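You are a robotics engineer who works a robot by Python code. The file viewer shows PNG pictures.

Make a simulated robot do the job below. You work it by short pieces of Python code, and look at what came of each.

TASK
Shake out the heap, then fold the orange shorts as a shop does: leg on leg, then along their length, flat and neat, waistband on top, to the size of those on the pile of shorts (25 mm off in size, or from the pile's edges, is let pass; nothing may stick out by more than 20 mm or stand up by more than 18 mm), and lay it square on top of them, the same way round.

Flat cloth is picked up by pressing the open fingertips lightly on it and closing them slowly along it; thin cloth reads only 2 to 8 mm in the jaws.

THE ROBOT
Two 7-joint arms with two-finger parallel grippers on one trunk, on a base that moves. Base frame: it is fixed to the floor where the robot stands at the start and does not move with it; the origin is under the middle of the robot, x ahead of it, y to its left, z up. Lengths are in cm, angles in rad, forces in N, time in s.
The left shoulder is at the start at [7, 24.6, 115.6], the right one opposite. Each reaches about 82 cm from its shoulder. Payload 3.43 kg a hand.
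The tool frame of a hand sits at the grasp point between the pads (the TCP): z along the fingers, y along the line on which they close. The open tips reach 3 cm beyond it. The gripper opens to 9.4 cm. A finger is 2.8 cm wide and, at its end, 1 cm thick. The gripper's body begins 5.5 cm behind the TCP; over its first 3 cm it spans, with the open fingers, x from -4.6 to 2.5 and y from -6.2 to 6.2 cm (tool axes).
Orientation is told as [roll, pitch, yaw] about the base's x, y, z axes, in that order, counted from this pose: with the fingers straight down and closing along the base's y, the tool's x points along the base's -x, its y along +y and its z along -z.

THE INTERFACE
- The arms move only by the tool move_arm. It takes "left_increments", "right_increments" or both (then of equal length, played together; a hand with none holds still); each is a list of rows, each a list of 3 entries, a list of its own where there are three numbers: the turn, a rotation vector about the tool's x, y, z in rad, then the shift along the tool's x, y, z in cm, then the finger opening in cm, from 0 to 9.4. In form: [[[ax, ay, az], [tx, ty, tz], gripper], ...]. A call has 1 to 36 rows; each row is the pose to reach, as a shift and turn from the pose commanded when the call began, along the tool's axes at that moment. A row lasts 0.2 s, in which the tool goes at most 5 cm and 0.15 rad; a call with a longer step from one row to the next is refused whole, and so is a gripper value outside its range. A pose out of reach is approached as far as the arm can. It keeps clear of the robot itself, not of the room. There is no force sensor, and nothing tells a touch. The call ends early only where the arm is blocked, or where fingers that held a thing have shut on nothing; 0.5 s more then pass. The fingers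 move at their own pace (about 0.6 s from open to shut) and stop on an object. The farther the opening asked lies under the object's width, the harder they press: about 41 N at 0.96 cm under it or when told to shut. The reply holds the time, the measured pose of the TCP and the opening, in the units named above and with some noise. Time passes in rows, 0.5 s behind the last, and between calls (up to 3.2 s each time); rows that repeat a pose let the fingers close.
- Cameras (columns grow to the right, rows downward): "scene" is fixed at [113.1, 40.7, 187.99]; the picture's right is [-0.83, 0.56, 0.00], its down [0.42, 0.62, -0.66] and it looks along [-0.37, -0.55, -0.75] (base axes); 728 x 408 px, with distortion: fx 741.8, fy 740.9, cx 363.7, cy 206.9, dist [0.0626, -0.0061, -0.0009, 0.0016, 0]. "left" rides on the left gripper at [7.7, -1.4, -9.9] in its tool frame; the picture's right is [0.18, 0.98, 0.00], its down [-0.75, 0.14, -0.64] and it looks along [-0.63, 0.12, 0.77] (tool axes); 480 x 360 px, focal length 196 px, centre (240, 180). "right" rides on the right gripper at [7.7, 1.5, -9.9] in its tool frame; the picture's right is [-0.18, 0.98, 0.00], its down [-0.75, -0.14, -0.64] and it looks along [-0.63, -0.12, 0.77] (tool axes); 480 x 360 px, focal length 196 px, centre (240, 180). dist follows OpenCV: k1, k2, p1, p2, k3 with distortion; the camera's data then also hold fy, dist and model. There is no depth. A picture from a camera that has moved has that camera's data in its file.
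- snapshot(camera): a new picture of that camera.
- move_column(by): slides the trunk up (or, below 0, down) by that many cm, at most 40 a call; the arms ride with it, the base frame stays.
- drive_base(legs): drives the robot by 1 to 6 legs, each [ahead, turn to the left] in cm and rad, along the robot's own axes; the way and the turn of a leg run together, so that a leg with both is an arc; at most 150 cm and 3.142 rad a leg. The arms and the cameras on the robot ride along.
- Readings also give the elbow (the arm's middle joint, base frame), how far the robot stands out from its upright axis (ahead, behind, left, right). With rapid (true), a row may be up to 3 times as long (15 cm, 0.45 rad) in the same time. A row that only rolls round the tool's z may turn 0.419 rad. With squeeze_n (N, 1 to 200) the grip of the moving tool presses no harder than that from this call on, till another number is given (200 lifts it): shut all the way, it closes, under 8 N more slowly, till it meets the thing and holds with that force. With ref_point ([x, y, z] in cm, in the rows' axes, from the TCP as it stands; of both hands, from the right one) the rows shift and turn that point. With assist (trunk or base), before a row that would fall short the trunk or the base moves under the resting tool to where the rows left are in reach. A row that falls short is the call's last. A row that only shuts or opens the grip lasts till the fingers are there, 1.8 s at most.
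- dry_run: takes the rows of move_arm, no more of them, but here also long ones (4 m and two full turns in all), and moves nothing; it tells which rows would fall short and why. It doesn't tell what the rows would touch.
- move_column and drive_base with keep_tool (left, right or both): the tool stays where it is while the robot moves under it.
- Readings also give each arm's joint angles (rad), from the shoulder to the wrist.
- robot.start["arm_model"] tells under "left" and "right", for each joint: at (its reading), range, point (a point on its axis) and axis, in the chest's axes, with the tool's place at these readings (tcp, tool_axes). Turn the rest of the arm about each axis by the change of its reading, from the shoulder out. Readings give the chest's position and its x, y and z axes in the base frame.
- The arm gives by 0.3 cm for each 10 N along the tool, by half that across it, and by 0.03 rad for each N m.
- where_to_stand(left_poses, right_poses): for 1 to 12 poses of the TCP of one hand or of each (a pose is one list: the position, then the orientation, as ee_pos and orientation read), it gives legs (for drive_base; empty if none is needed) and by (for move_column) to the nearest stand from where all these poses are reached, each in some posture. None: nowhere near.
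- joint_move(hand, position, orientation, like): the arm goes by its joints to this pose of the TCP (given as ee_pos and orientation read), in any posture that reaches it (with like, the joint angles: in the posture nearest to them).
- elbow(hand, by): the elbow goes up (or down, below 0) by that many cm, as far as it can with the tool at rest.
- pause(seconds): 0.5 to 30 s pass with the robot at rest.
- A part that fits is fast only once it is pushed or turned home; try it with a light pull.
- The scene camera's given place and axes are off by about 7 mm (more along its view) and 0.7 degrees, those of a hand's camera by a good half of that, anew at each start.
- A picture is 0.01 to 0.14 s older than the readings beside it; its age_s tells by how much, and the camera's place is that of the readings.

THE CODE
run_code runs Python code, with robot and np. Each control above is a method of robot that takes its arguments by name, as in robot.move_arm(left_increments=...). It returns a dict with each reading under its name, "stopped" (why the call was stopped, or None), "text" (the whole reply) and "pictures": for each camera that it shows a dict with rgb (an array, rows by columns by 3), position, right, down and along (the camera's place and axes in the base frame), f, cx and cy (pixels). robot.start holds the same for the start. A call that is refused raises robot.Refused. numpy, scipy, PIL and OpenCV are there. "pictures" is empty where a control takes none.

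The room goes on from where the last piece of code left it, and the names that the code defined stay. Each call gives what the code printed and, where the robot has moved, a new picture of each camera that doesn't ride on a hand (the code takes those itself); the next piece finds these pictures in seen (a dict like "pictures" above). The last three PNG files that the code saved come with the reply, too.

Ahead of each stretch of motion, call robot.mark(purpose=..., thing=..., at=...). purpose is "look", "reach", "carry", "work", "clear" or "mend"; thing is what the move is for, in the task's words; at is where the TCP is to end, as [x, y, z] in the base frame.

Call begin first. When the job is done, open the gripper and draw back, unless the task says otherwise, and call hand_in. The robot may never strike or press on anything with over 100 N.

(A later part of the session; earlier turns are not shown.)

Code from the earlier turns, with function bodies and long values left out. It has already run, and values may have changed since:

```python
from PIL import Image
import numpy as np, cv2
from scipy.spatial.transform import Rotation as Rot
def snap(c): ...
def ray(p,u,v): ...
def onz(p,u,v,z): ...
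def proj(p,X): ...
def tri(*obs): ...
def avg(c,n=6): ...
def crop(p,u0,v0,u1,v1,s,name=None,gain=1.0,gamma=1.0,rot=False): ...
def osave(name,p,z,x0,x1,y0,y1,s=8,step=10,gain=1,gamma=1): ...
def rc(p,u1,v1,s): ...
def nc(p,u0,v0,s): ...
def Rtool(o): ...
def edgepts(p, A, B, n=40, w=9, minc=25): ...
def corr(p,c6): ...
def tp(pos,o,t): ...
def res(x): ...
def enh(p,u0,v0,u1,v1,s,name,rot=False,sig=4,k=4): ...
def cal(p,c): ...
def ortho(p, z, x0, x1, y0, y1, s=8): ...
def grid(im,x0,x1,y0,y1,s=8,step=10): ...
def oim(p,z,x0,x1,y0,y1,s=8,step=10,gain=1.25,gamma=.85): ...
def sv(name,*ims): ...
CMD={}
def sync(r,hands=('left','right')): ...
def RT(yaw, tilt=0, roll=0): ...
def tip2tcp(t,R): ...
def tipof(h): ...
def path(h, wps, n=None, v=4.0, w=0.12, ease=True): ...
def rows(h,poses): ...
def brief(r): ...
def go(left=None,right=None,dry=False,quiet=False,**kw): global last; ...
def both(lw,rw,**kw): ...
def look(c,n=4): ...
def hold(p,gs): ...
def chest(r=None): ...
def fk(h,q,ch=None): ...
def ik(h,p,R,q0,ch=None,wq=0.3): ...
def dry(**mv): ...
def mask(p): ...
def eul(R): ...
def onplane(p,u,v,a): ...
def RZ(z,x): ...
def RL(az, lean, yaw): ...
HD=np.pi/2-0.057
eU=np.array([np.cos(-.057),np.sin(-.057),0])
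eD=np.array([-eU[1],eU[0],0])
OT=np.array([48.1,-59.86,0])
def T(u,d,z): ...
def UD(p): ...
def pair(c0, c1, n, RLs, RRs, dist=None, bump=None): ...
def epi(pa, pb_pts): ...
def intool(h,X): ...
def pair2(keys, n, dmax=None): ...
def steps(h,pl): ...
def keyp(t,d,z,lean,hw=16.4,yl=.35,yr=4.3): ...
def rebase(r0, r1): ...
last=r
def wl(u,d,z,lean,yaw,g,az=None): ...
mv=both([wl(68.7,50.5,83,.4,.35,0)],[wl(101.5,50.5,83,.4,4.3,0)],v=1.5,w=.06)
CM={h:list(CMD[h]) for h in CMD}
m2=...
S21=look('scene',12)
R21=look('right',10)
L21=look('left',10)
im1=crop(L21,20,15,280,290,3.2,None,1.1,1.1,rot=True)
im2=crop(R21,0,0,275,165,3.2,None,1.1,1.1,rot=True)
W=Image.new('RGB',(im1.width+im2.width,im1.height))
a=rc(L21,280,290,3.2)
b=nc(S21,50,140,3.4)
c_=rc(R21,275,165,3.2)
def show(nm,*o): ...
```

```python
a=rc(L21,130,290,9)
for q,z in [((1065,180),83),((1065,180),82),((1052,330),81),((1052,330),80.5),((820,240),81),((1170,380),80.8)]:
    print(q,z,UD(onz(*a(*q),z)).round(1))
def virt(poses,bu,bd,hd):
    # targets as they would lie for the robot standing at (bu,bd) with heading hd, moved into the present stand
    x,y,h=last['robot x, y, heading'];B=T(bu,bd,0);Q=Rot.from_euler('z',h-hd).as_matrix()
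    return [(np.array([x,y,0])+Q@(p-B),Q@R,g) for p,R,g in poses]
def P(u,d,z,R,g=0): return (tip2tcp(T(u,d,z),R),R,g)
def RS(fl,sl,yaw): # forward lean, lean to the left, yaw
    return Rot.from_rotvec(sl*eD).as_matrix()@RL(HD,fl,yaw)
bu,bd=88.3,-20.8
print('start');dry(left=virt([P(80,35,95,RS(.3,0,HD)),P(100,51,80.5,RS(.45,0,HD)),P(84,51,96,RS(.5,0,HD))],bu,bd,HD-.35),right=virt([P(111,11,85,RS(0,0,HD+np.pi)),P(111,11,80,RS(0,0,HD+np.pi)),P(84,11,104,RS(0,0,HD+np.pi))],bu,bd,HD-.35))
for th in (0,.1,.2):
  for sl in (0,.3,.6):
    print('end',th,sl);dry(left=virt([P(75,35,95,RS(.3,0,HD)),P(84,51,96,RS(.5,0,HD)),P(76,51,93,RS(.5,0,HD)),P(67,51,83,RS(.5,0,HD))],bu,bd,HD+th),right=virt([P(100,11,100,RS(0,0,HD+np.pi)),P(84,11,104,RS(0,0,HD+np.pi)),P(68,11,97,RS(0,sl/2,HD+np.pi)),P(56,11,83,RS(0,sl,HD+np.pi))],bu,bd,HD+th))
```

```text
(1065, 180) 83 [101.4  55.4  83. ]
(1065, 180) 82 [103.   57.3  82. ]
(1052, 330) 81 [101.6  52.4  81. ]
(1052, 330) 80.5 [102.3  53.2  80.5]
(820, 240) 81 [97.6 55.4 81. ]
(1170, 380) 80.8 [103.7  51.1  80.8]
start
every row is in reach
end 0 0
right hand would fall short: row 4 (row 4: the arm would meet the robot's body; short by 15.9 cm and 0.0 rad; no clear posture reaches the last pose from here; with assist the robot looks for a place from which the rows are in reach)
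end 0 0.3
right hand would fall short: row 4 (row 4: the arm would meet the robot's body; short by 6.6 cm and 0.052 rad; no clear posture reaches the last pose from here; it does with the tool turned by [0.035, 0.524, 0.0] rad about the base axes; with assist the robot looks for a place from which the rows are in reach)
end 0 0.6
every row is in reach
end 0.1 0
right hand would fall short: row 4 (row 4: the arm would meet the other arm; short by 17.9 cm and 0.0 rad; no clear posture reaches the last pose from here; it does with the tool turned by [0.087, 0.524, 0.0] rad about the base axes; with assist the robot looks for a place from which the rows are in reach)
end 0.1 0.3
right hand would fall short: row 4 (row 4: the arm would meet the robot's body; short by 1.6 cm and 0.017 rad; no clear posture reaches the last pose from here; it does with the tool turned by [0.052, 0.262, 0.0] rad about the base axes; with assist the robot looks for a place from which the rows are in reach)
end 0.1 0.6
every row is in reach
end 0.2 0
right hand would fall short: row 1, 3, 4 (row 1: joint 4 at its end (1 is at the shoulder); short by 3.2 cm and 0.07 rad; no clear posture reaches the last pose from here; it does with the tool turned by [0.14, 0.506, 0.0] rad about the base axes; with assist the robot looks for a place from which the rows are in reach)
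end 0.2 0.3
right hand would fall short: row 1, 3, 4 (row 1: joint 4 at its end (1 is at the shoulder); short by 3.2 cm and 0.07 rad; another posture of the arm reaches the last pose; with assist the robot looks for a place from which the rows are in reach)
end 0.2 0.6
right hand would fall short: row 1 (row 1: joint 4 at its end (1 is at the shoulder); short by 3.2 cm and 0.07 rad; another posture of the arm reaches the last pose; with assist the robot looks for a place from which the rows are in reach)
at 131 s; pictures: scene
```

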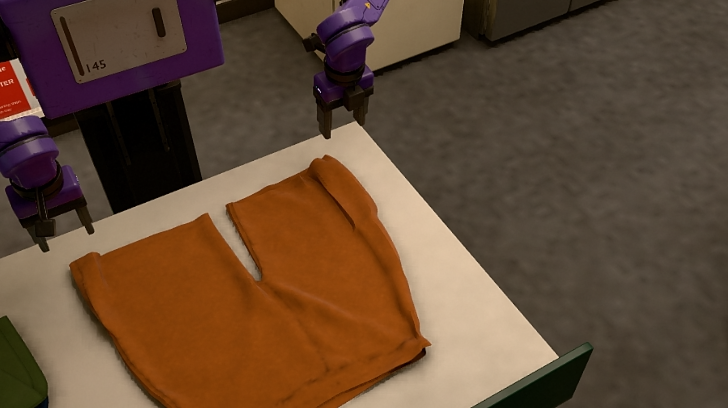

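```python
RLv=RL(HD,0,HD);RRv=RL(HD,0,HD+np.pi)
mv=both([(T(60.3,18,85),RLv,1.2),(T(60.3,18,80.3),RLv,1.2)],[(T(108.4,17,85),RRv,1.2),(T(108.4,17,80.3),RRv,1.2)],v=2.6)
print(steps('left',mv['left']),steps('right',mv['right']))
mv['left']+=[P(60.3-k*3.6,18+k*.5,80.3,RLv,1.2) for k in (0,.2,.45,.7,.9,1)]
mv['right']+=[P(108.4+k*2.4,17+k*.3,80.3,RRv,1.2) for k in (0,.2,.45,.7,.9,1)]
if dry(**mv):
    robot.mark(purpose='work',thing='orange shorts (smooth the legs flat)',at=mv['left'][-1][0].round(1).tolist())
    r=go(**mv)
    S22=look('scene',6);R22=look('right',3);L22=look('left',3)
    sv('a.png',oim(S22,80.5,45,125,-70,0,12,5,1.5))
    crop(R22,0,0,480,360,2,'b.png',1.3,.85,rot=True);crop(L22,0,0,480,360,2,'c.png',1.3,.85,rot=True)
```

```text
(np.float64(2.33), 0.022) (np.float64(2.24), 0.022)
every row is in reach
t=134.6 stopped=None
 left: tip [ 57.82 -41.96  80.47] err [ 0.08 -0.08  0.17] rot 0.003 grip 1.22 q [1.689, 1.393, 1.026, 2.155, -1.391, -1.428, 1.229] elbow [36.0, -64.0, 115.1]
 right: tip [111.38 -46.07  80.29] err [-0.28  0.07 -0.01] rot 0.010 grip 1.15 q [1.571, 1.073, 1.136, 2.187, -1.424, -1.433, -1.593] elbow [137.8, -63.3, 114.5]
 left joints allow a turn about the tool's z of: [4.189, -1.745]
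 right joints allow a turn about the tool's z of: [4.538, -1.396] 
 base [87.08, -82.95, 1.493] chest z 115.69
at 135 s; pictures: scene, a.png, b.png, c.png
```

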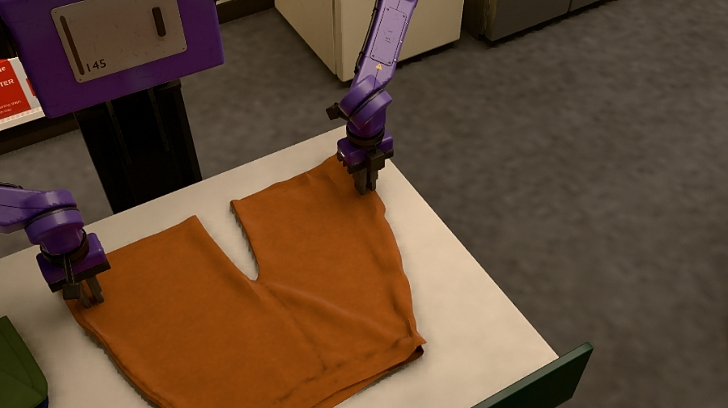

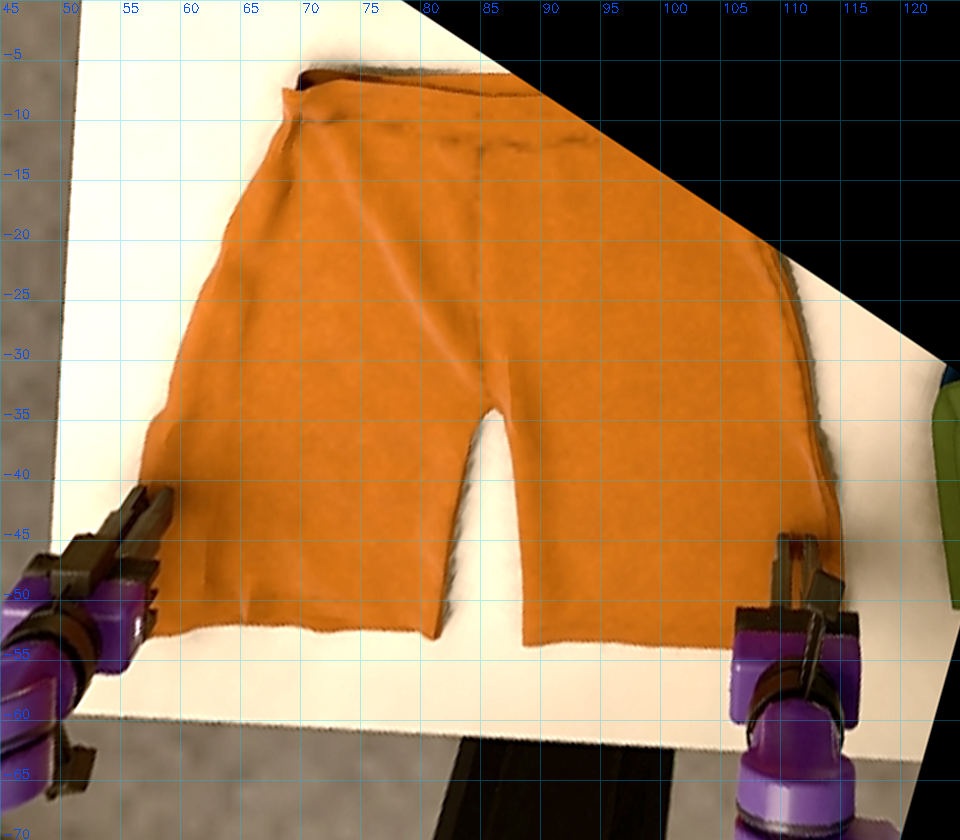

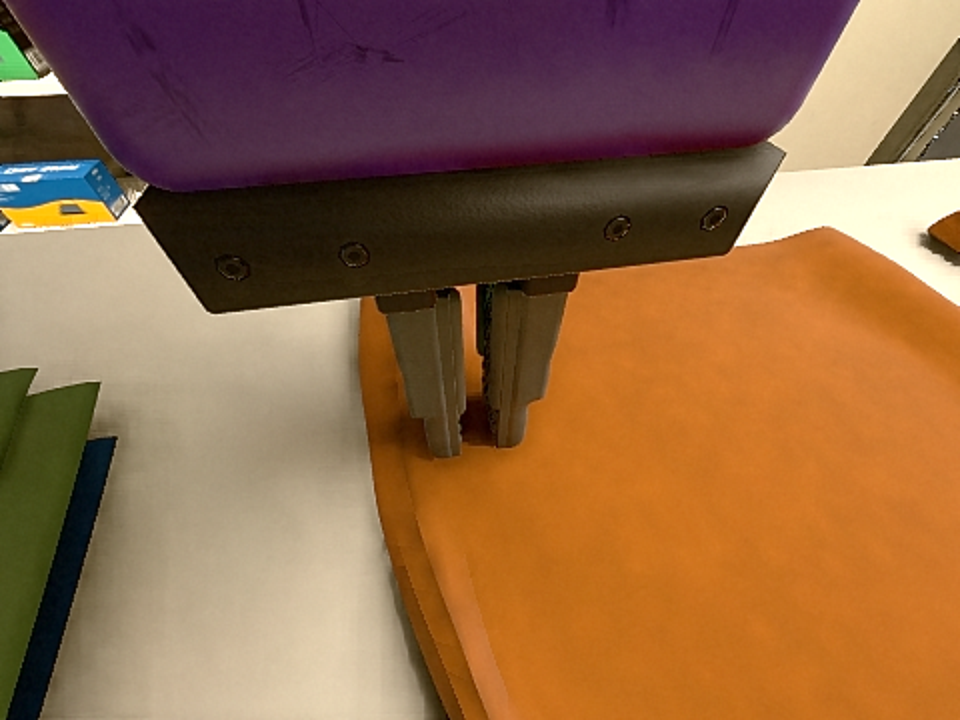

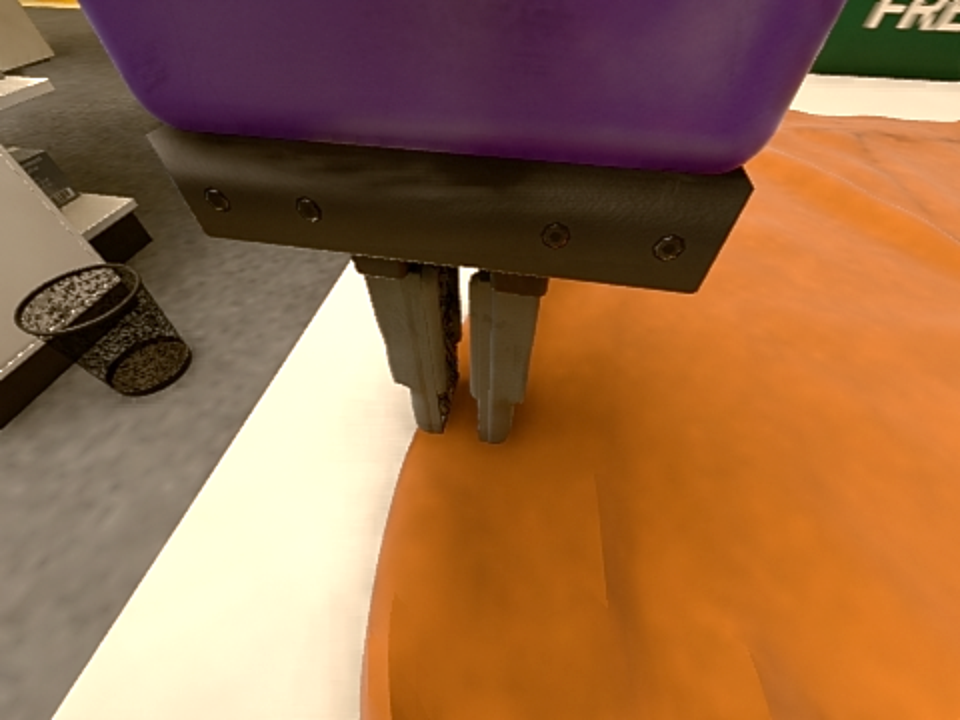

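```python
mv=both([(T(56.7,18.5,84),RLv,1.2),(T(62,30,97),RS(.15,0,HD),3),(T(72,46,99),RS(.35,0,HD),5)],[(T(110.8,17.3,84),RRv,1.2),(T(112.5,11,92),RRv,5)],v=3.6)
if dry(**mv):
    robot.mark(purpose='reach',thing='orange shorts (right leg, hem and waist corners)',at=T(100,51,83).round(1).tolist())
    r=go(**mv)
    S23=look('scene',8)
    r0=r;r=robot.drive_base(legs=[[0,-0.33]],keep_tool='right');last=r
    print(r['text'])
    sync(r);
    print(UD(tipof('left')),UD(tipof('right')),UD(list(r['robot x, y, heading'])))
    S24=look('scene',6);R24=look('right',3);L24=look('left',4)
    sv('a.png',oim(S23,80.6,45,125,-70,0,12,5,1.5))
    crop(R24,0,0,480,360,2,'b.png',1.3,.85,rot=True);crop(L24,0,0,480,360,2,'c.png',1.3,.85,rot=True)
```

```text
right hand would fall short: row 13 (row 13: joint 4 at its end (1 is at the shoulder); short by 0.3 cm and 0.0 rad; the last pose is in reach with the trunk moved by 5.0 cm; with assist the robot looks for a place from which the rows are in reach)
at 135 s; pictures: scene
```

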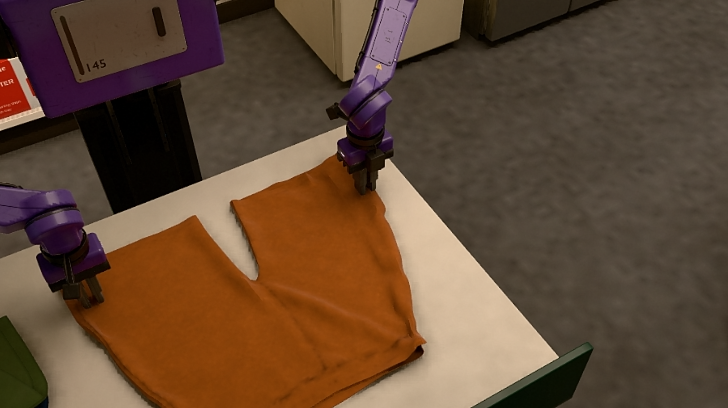

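```python
mv=both([(T(56.7,18.5,84),RLv,1.2),(T(62,30,97),RS(.15,0,HD),3),(T(70,46,99),RS(.35,0,HD),5)],[(T(110.8,17.3,84),RRv,1.2),(T(112.5,13,90),RRv,5)],v=3.6)
if dry(**mv):
    robot.mark(purpose='reach',thing='orange shorts (right leg, hem and waist corners)',at=T(100,51,83).round(1).tolist())
    r=go(**mv)
    S23=look('scene',8)
    r0=r;r=robot.drive_base(legs=[[0,-0.33]],keep_tool='right');last=r
    print(r['text'])
    sync(r);
    print(UD(tipof('left')),UD(tipof('right')),UD(list(r['robot x, y, heading'])))
    S24=look('scene',6);R24=look('right',3);L24=look('left',4)
    sv('a.png',oim(S23,80.6,45,125,-70,0,12,5,1.5))
    crop(R24,0,0,480,360,2,'b.png',1.3,.85,rot=True);crop(L24,0,0,480,360,2,'c.png',1.3,.85,rot=True)
```

```text
every row is in reach
t=138.8 stopped=None
 left: tip [ 72.68 -15.22  99.15] err [ 0.1  -0.03  0.15] rot 0.005 grip 5.0 q [1.785, 0.634, 1.372, 1.374, -1.183, -1.529, 1.229] elbow [50.5, -48.2, 120.4]
 right: tip [113.11 -50.5   89.69] err [-0.02  0.04 -0.31] rot 0.006 grip 5.11 q [1.791, 1.311, 1.197, 2.442, -1.14, -1.702, -1.518] elbow [140.4, -69.6, 116.8]
 left joints allow a turn about the tool's z of: [4.189, -2.793]
 right joints allow a turn about the tool's z of: [4.538, -1.396] 
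 base [87.08, -82.95, 1.493] chest z 115.68
clock: 142.3
left_ee_pos: [94.67, -15.03, 101.9]
left_orientation: [-0.003, -0.354, 1.19]
left_grip_width: 5.0
left_joint angles: [1.784, 0.642, 1.374, 1.384, -1.194, -1.518, 1.229]
left_elbow: [63.3, -38.2, 120.4]
right_ee_pos: [112.99, -50.43, 92.68]
right_orientation: [-0.005, 0.002, -1.625]
right_grip_width: 5.11
right_joint angles: [1.737, 0.752, 1.283, 2.129, -1.077, -1.618, -1.651]
right_elbow: [138.1, -71.8, 118.7]
trunk travel left (down, up): [-73.7, 10.3]
robot x, y, heading: [87.31, -82.72, 1.167]
stands out: [68.0, 27.0, 47.0, 49.0]
chest position: [87.39, -82.69, 115.71]
chest axes: [[0.3923, 0.9199, 0.0], [-0.9199, 0.3923, 0.0], [0.0, 0.0, 1.0]]
[92.38  48.393 99.086] [112.332  13.117  89.68 ] [ 88.549 -20.589   1.167]
at 142 s; pictures: scene, a.png, b.png, c.png
```

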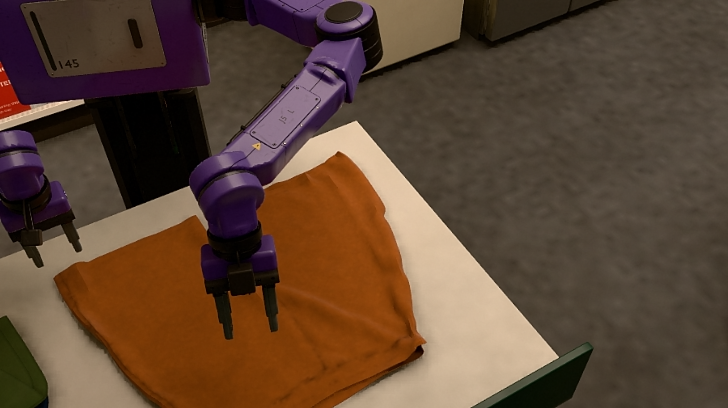

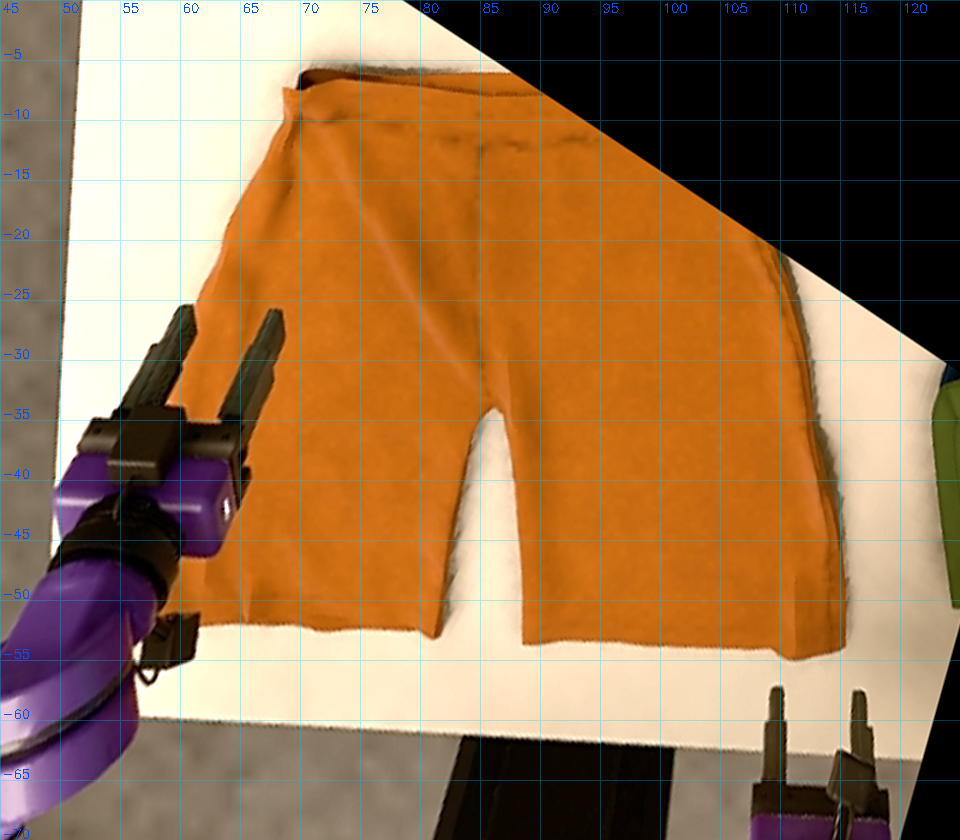

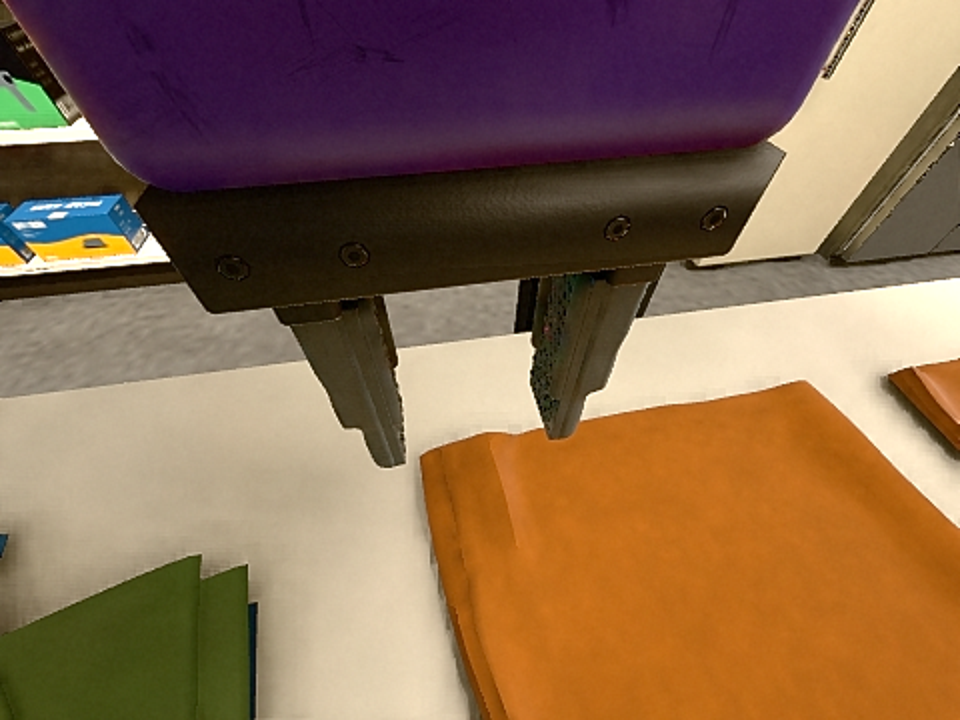

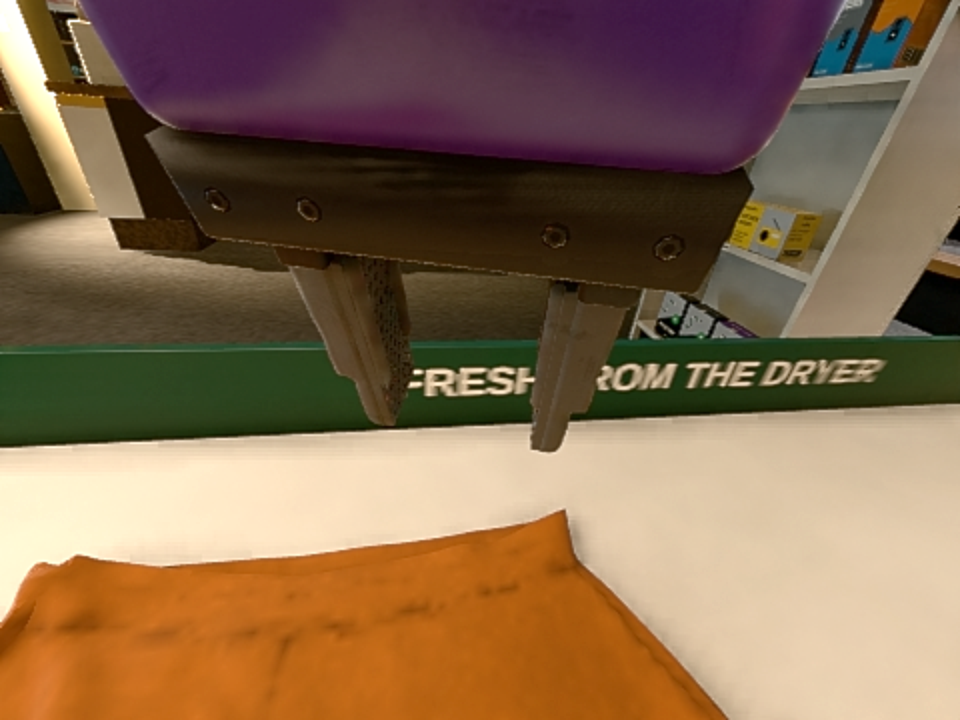

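```python
def tortho(p,z,u0,u1,d0,d1,s,step=5,gain=1.3,gamma=.9):
    us=u0+(np.arange(int((u1-u0)*s))+.5)/s;ds=d1-(np.arange(int((d1-d0)*s))+.5)/s
    U,D=np.meshgrid(us,ds);Pp=OT+(U.ravel()[:,None]-48.1)*eU+D.ravel()[:,None]*eD+[0,0,z]
    uv=proj(p,Pp).astype(np.float32)-.5;uv[((Pp-p['position'])@p['along'])<1]=-100;uv=uv.reshape(U.shape+(2,))
    im=cv2.remap(np.ascontiguousarray(p['rgb']),uv[...,0],uv[...,1],cv2.INTER_CUBIC)
    im=(np.clip(im/255*gain,0,1)**gamma*255).astype(np.uint8)
    return grid(im,u0,u1,d0,d1,s,step)
m=np.minimum(tortho(S24,80.7,50,120,2,62,16),255);m2=tortho(S23,80.7,50,120,2,62,16);m[:,300:]=m2[:,300:]
sv('a.png',m)
sv('b.png',tortho(L24,80.8,60,112,38,62,20,2,1.1))
sv('c.png',tortho(R24,80.7,100,120,2,26,30,2,1.1),tortho(S24,80.7,100,120,2,26,30,2))
a=rc(L24,480,360,2);a0=rc(L21,130,290,9)
show('waist corner',a(565,510),a0(1065,180));show('band end',a(576,560),a0(1052,330))
```

```text
waist corner [105.02  -7.03  82.66] [101.9  56.   82.7] [0.05, 0.05]
band end [105.07 -10.06  80.64] [102.1  53.   80.6] [0.04, 0.04]
at 142 s; pictures: a.png, b.png, c.png
```

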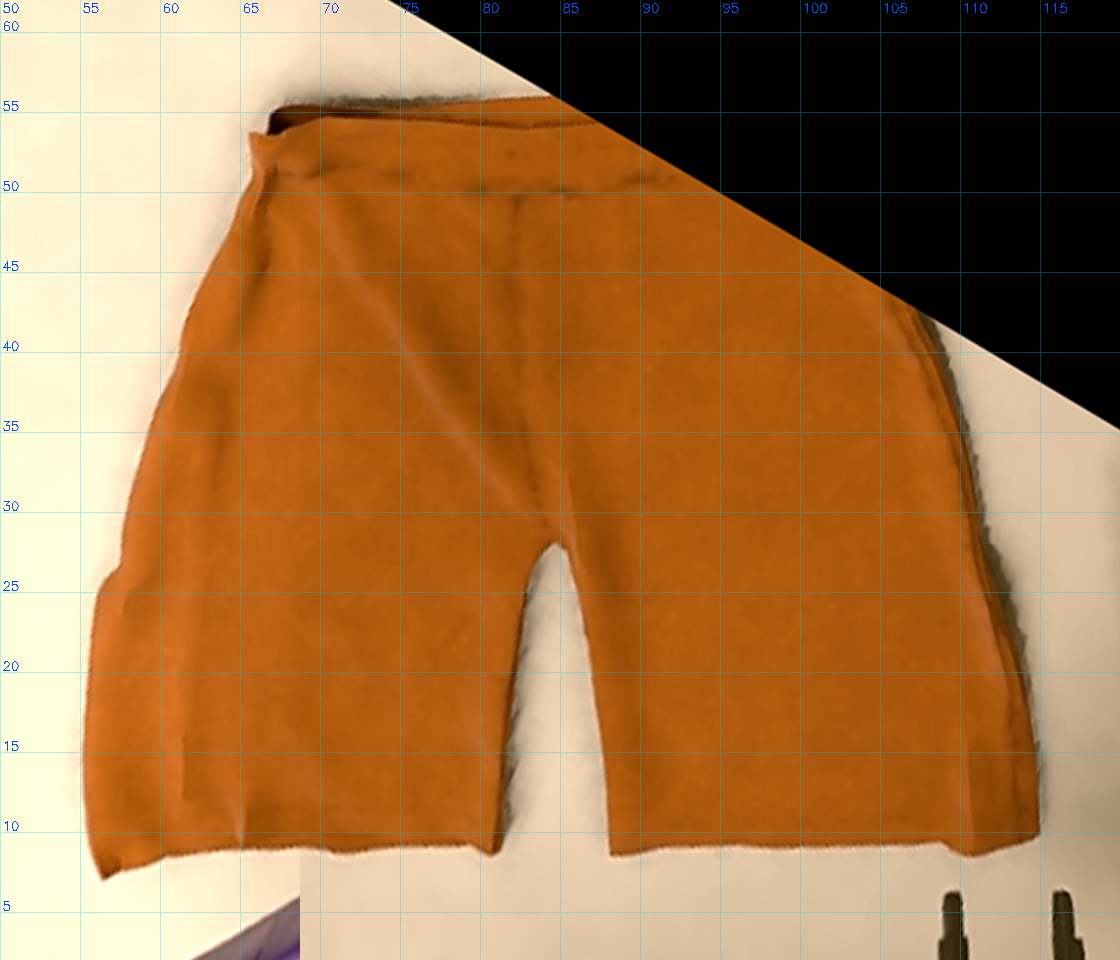

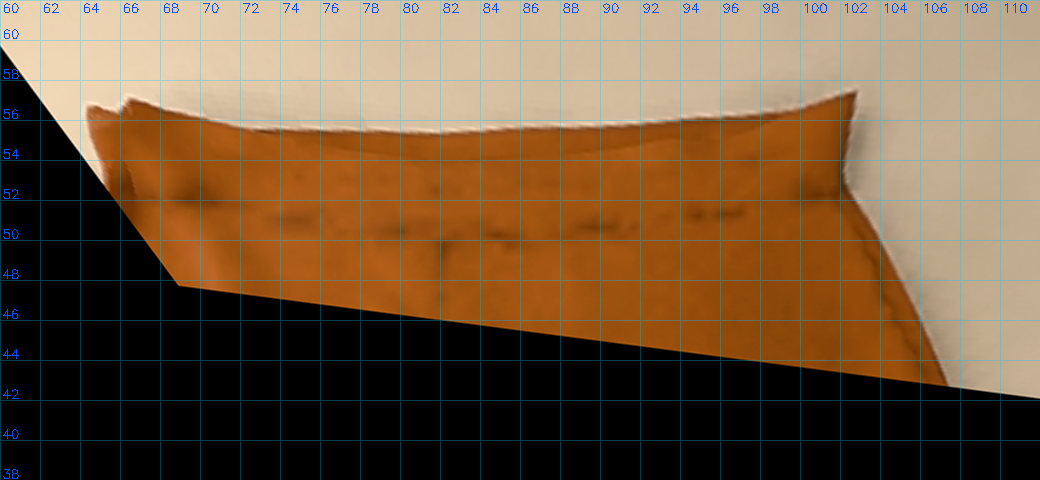

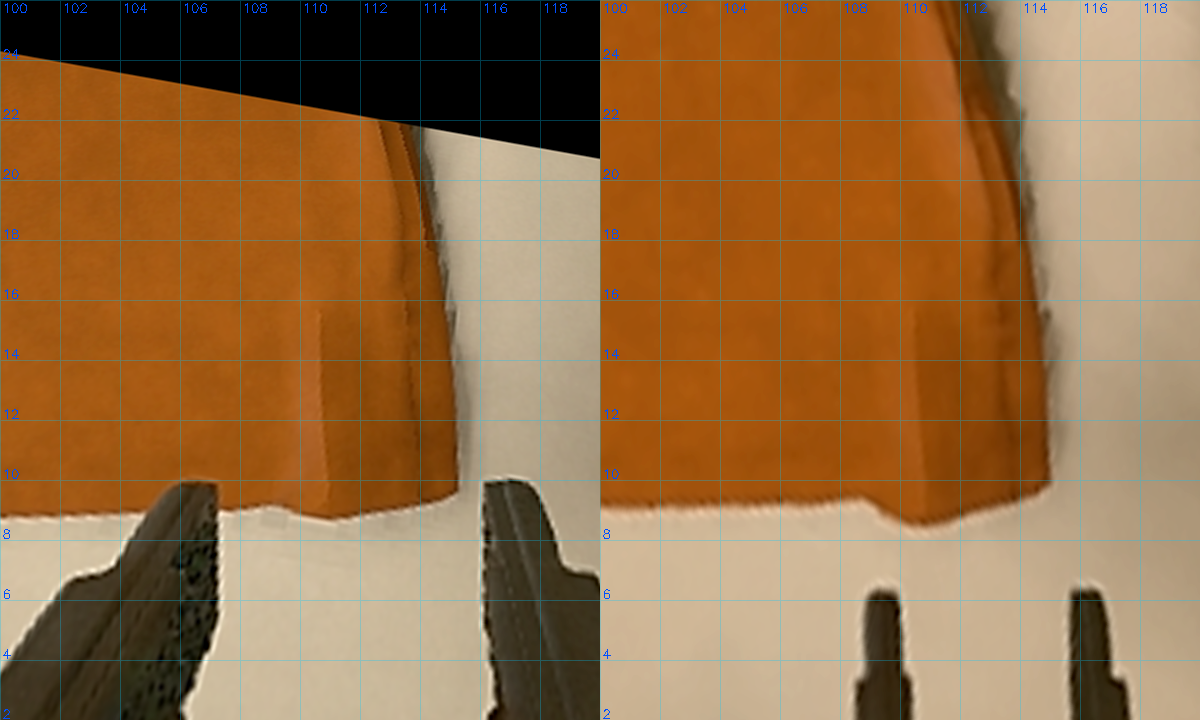

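```python
RLp=RS(.48,.04,HD);RRp=RS(0,.05,HD+np.pi)
zl,zr=80.55,80.3
mv=both([(T(100.3,51.8,87),RLp,4.8),(T(101.1,53,zl),RLp,4.8)],[(T(113.8,12.5,85),RRp,4.6),(T(113.8,12.5,zr),RRp,4.6)],v=2.8)
for g in (4.6,3.9,3.2,2.5,1.8,1.1,.4,0,0,0):
    k=(4.6-max(g,.6))/2
    mv['left'].append(P(101.1-k*.85,53,zl,RLp,g));mv['right'].append(P(113.8-k*.9,12.5,zr,RRp,g))
if dry(**mv):
    r=go(**mv)
    R25=look('right',3);L25=look('left',3)
    crop(R25,120,40,360,240,4,'b.png',1.2,.9,rot=True);crop(L25,120,40,360,240,4,'c.png',1.2,.9,rot=True)
```

```text
every row is in reach
t=152.0 stopped=None
 left: tip [102.45  -9.95  80.9 ] err [ 0.12 -0.09  0.34] rot 0.006 grip 0.58 q [1.463, 0.134, 1.175, 0.749, -1.504, -1.176, 1.475] elbow [77.7, -39.7, 111.3]
 right: tip [112.64 -51.05  80.57] err [ 0.01 -0.04  0.27] rot 0.008 grip 0.61 q [1.541, 0.735, 1.204, 2.068, -1.351, -1.426, -1.721] elbow [137.9, -71.3, 113.9]
 left joints allow a turn about the tool's z of: [4.363, -1.571]
 right joints allow a turn about the tool's z of: [6.283, -1.222] 
 base [87.31, -82.72, 1.167] chest z 115.58
at 152 s; pictures: scene, b.png, c.png
```

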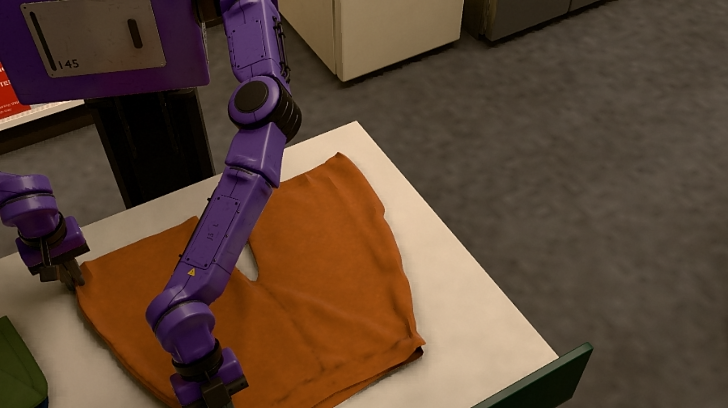

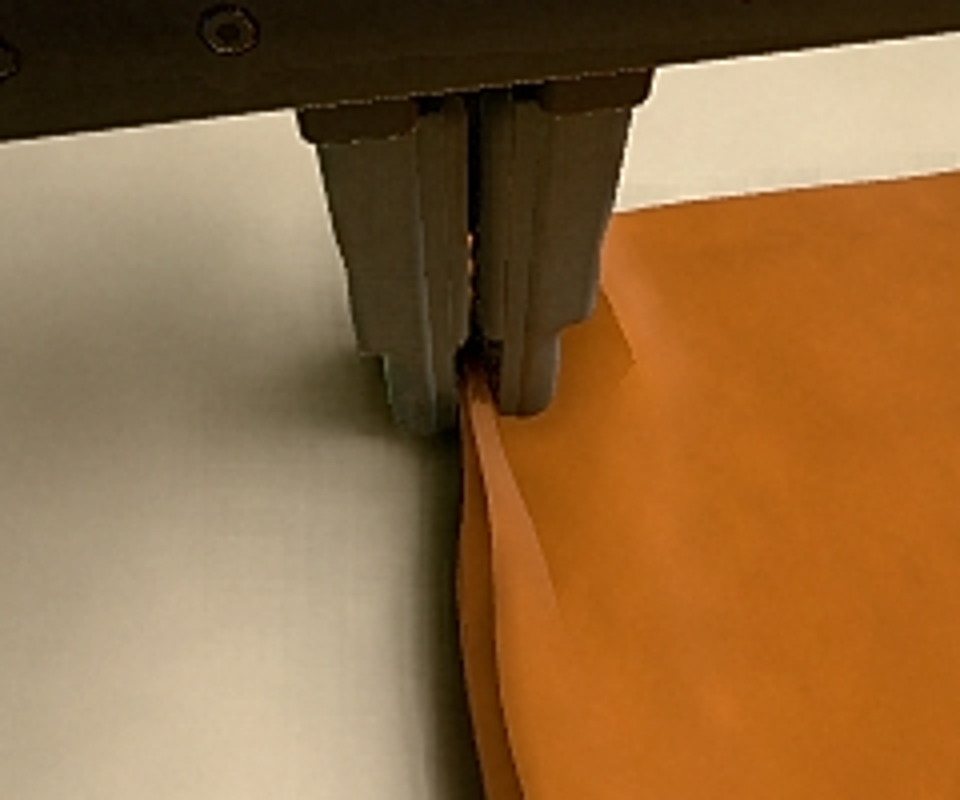

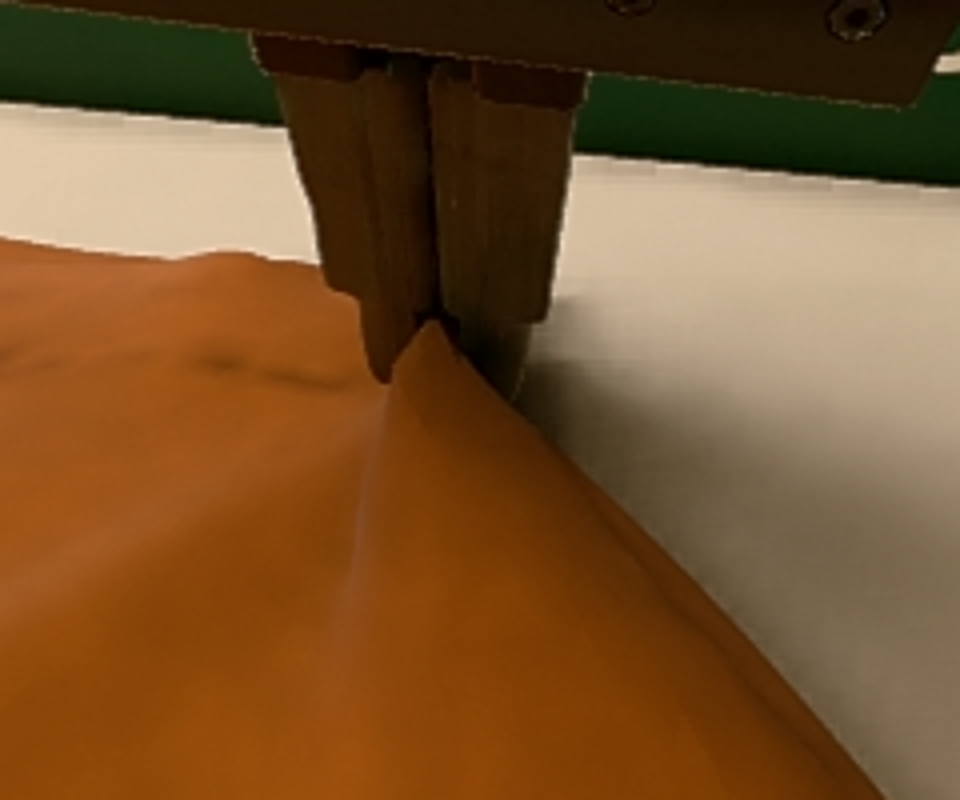

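```python
ul0,ur0=UD(tipof('left'))[0],UD(tipof('right'))[0];print(ul0,ur0)
ucl,ucr=83.8,85.0
n=12;vv=np.ones(n);vv[0]=.5;vv[-1]=.4;vv[-2]=.8;ts=np.cumsum(vv)/vv.sum()
mv=dict(left=[],right=[])
for t in ts:
    a=t*np.pi/2*1.04;cu=np.cos(a)-0.07*np.sin(2*a)
    mv['left'].append(P(ucl+(ul0-ucl)*cu,53-.3*t,80.7+.75*(ul0-ucl)*np.sin(a),RS(.48+.17*t,.04,HD),0))
    mv['right'].append(P(ucr+(ur0-ucr)*cu,12.5-.2*t,80.4+.75*(ur0-ucr)*np.sin(a),RS(0,.05+.2*t,HD+np.pi),0))
print(steps('left',mv['left']),steps('right',mv['right']))
if dry(**mv):
    robot.mark(purpose='work',thing='orange shorts (fold leg on leg)',at=T(59,12,84).round(1).tolist())
    r=go(**mv)
    S26=look('scene',3);R26=look('right',2);L26=look('left',2)
    crop(R26,0,0,480,360,2,'b.png',1.2,.9,rot=True);crop(L26,0,0,480,360,2,'c.png',1.2,.9,rot=True)
```

```text
99.39999999999998 112.0
(np.float64(2.09), 0.016) (np.float64(3.59), 0.019)
every row is in reach
t=154.9 stopped=None
 left: tip [85.9  -9.22 92.37] err [0.01 0.03 0.01] rot 0.007 grip 0.58 q [1.798, 0.812, 1.105, 1.583, -1.733, -1.246, 1.663] elbow [58.3, -39.2, 119.4]
 right: tip [ 84.2  -49.62 100.61] err [ 0.   -0.01  0.  ] rot 0.005 grip 0.25 q [1.873, 0.026, 1.536, 1.813, -0.82, -1.459, -1.311] elbow [121.7, -59.5, 124.3]
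 left joints allow a turn about the tool's z of: [4.712, -1.222]
 right joints allow a turn about the tool's z of: [4.189, -2.443] 
 base [87.31, -82.72, 1.167] chest z 115.76
at 155 s; pictures: scene, b.png, c.png
```

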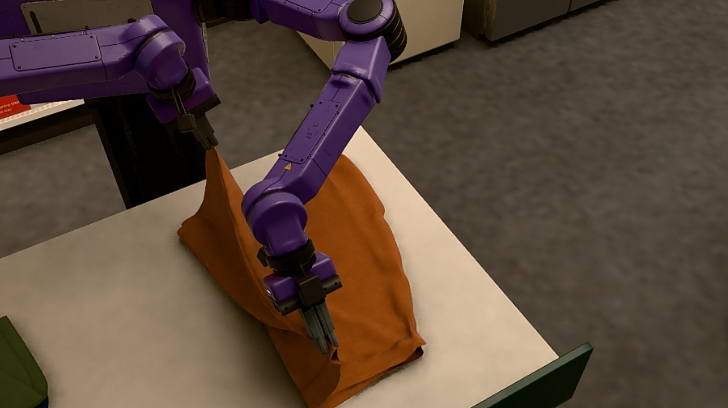

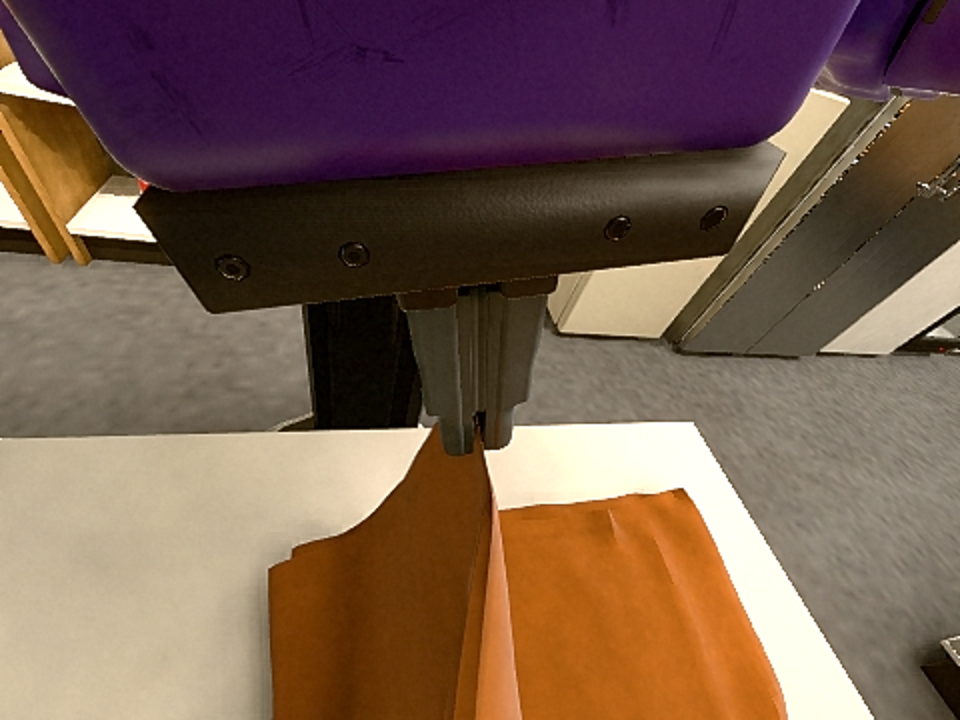

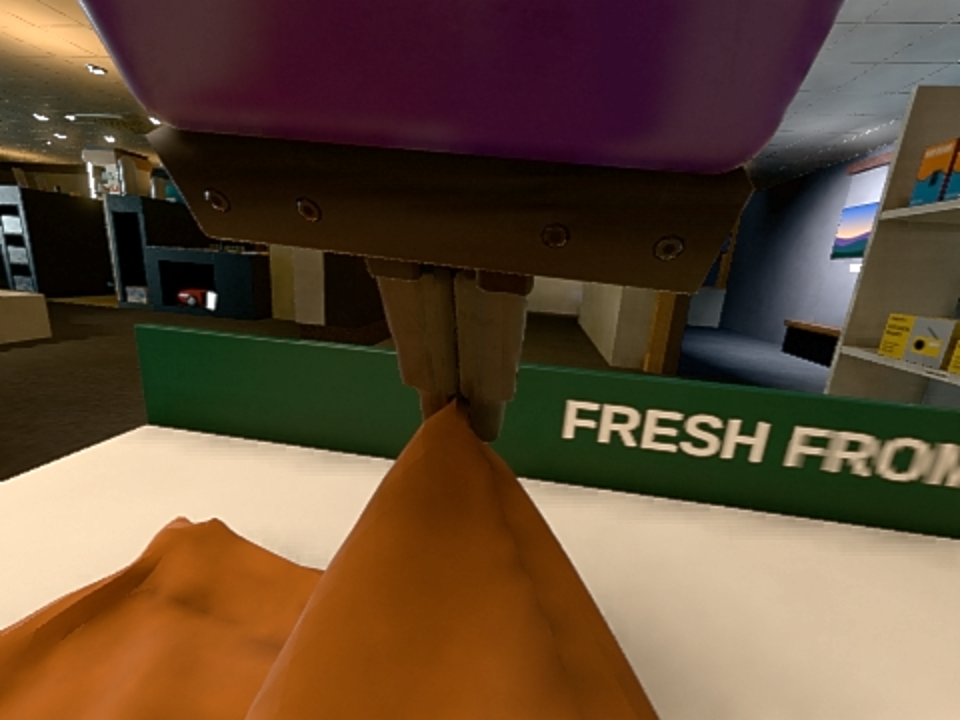

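```python
r=robot.drive_base(legs=[[0,0.39]],keep_tool='both');last=r;print(r['text']);sync(r)
print(UD(tipof('left')),UD(tipof('right')),UD(list(r['robot x, y, heading'])))
R27=look('right',3);crop(R27,150,40,350,220,5,'b.png',1.3,.9,rot=True)
la,ra=UD(tipof('left')),UD(tipof('right'))
def second(ul1,dl1,zl1,ur1,dr1,zr1,n=11,sl=.55,fl=.55):
    vv=np.ones(n);vv[0]=.5;vv[-1]=.4;vv[-2]=.8;ts=np.cumsum(vv)/vv.sum();mv=dict(left=[],right=[])
    for t in ts:
        a=t*np.pi/2;su=np.sin(a)-0.12*np.sin(2*a);cz=np.cos(a)-0.1*np.sin(2*a)
        mv['left'].append(P(la[0]+(ul1-la[0])*su,la[1]+(dl1-la[1])*t,zl1+(la[2]-zl1)*cz,RS(.65+(fl-.65)*t,.04*(1-t),HD),0))
        mv['right'].append(P(ra[0]+(ur1-ra[0])*su,ra[1]+(dr1-ra[1])*t,zr1+(ra[2]-zr1)*cz,RS(0,.25+(sl-.25)*t,HD+np.pi),0))
    return mv
mv=second(70,52,84.5,60,12,85)
print(steps('left',mv['left']),steps('right',mv['right']));dry(**mv)
```

```text
clock: 160.3
left_ee_pos: [85.56, -11.08, 94.78]
left_orientation: [0.049, -0.648, 1.487]
left_grip_width: 0.58
left_joint angles: [1.628, 0.108, 1.262, 0.983, -1.621, -1.14, 1.335]
left_elbow: [62.8, -46.4, 116.6]
right_ee_pos: [84.78, -49.69, 103.47]
right_orientation: [-0.25, 0.002, -1.62]
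right_grip_width: 0.25
right_joint angles: [1.951, 0.471, 1.45, 2.157, -0.888, -1.403, -1.051]
right_elbow: [122.8, -50.7, 125.6]
trunk travel left (down, up): [-73.8, 10.2]
robot x, y, heading: [87.46, -82.93, 1.564]
stands out: [74.0, 27.0, 33.0, 41.0]
chest position: [87.39, -82.67, 115.8]
chest axes: [[0.0087, 1.0, -0.0003], [-1.0, 0.0087, 0.0], [0.0, 0.0003, 1.0]]
[82.622 52.647 92.391] [ 83.399  12.243 100.563] [ 88.71  -20.79    1.564]
(np.float64(1.72), 0.011) (np.float64(3.17), 0.031)
every row is in reach
at 160 s; pictures: scene, b.png
```

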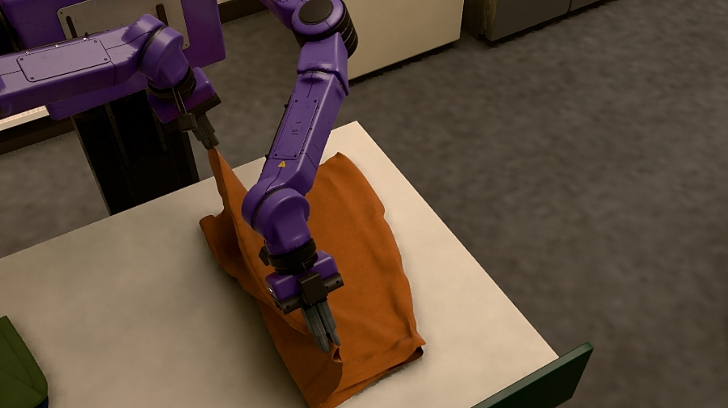

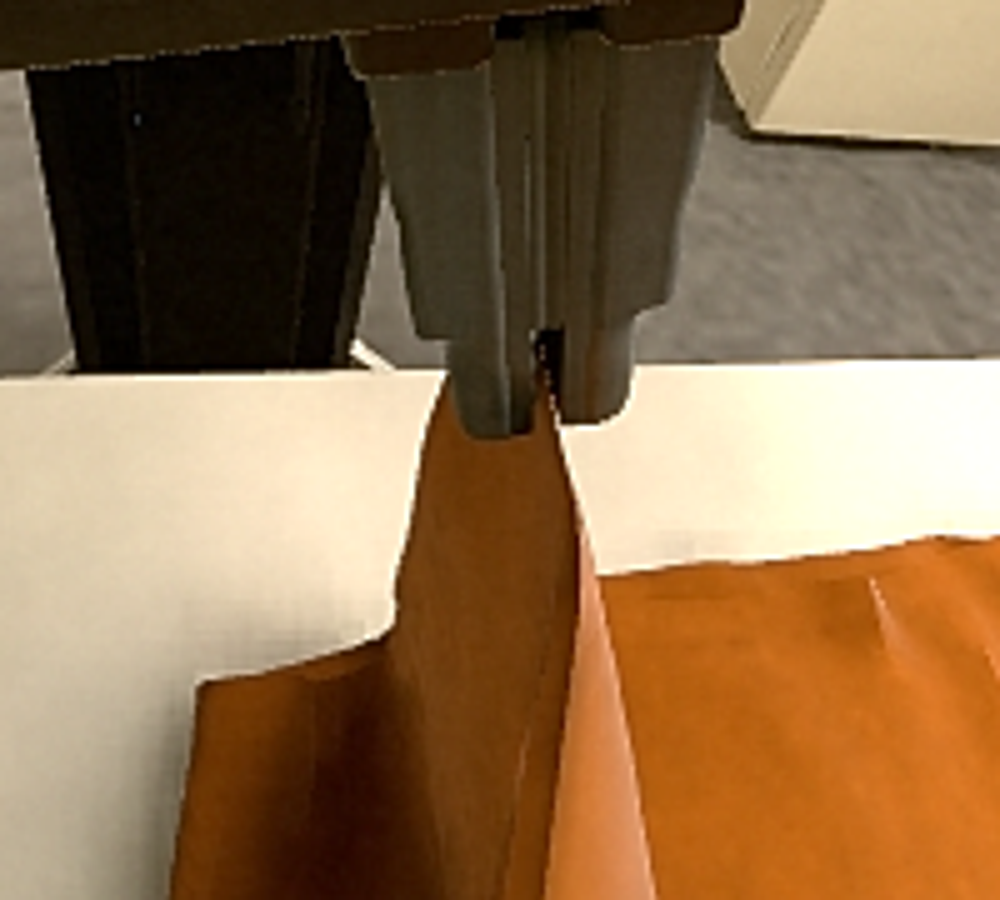

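```python
r=go(**mv)
S28=look('scene',5);R28=look('right',3);L28=look('left',3)
sv('a.png',tortho(S28,81.2,48,100,0,62,16))
crop(R28,0,0,480,360,2,'b.png',1.2,.9,rot=True);crop(L28,0,0,480,360,2,'c.png',1.2,.9,rot=True)
```

```text
t=163.2 stopped=None
 left: tip [72.89 -9.21 84.48] err [-0.04 -0.02 -0.03] rot 0.003 grip 0.58 q [1.525, 0.384, 1.234, 1.058, -1.6, -0.956, 1.089] elbow [54.8, -47.6, 113.6]
 right: tip [ 60.71 -48.61  84.95] err [ 0.03 -0.05 -0.05] rot 0.004 grip 0.25 q [1.501, -0.18, 1.286, 1.515, -1.538, -0.89, -1.068] elbow [104.4, -48.0, 113.0]
 left joints allow a turn about the tool's z of: [4.014, -1.92]
 right joints allow a turn about the tool's z of: [4.189, -1.92] 
 base [87.46, -82.93, 1.564] chest z 115.81
at 163 s; pictures: scene, a.png, b.png, c.png
```

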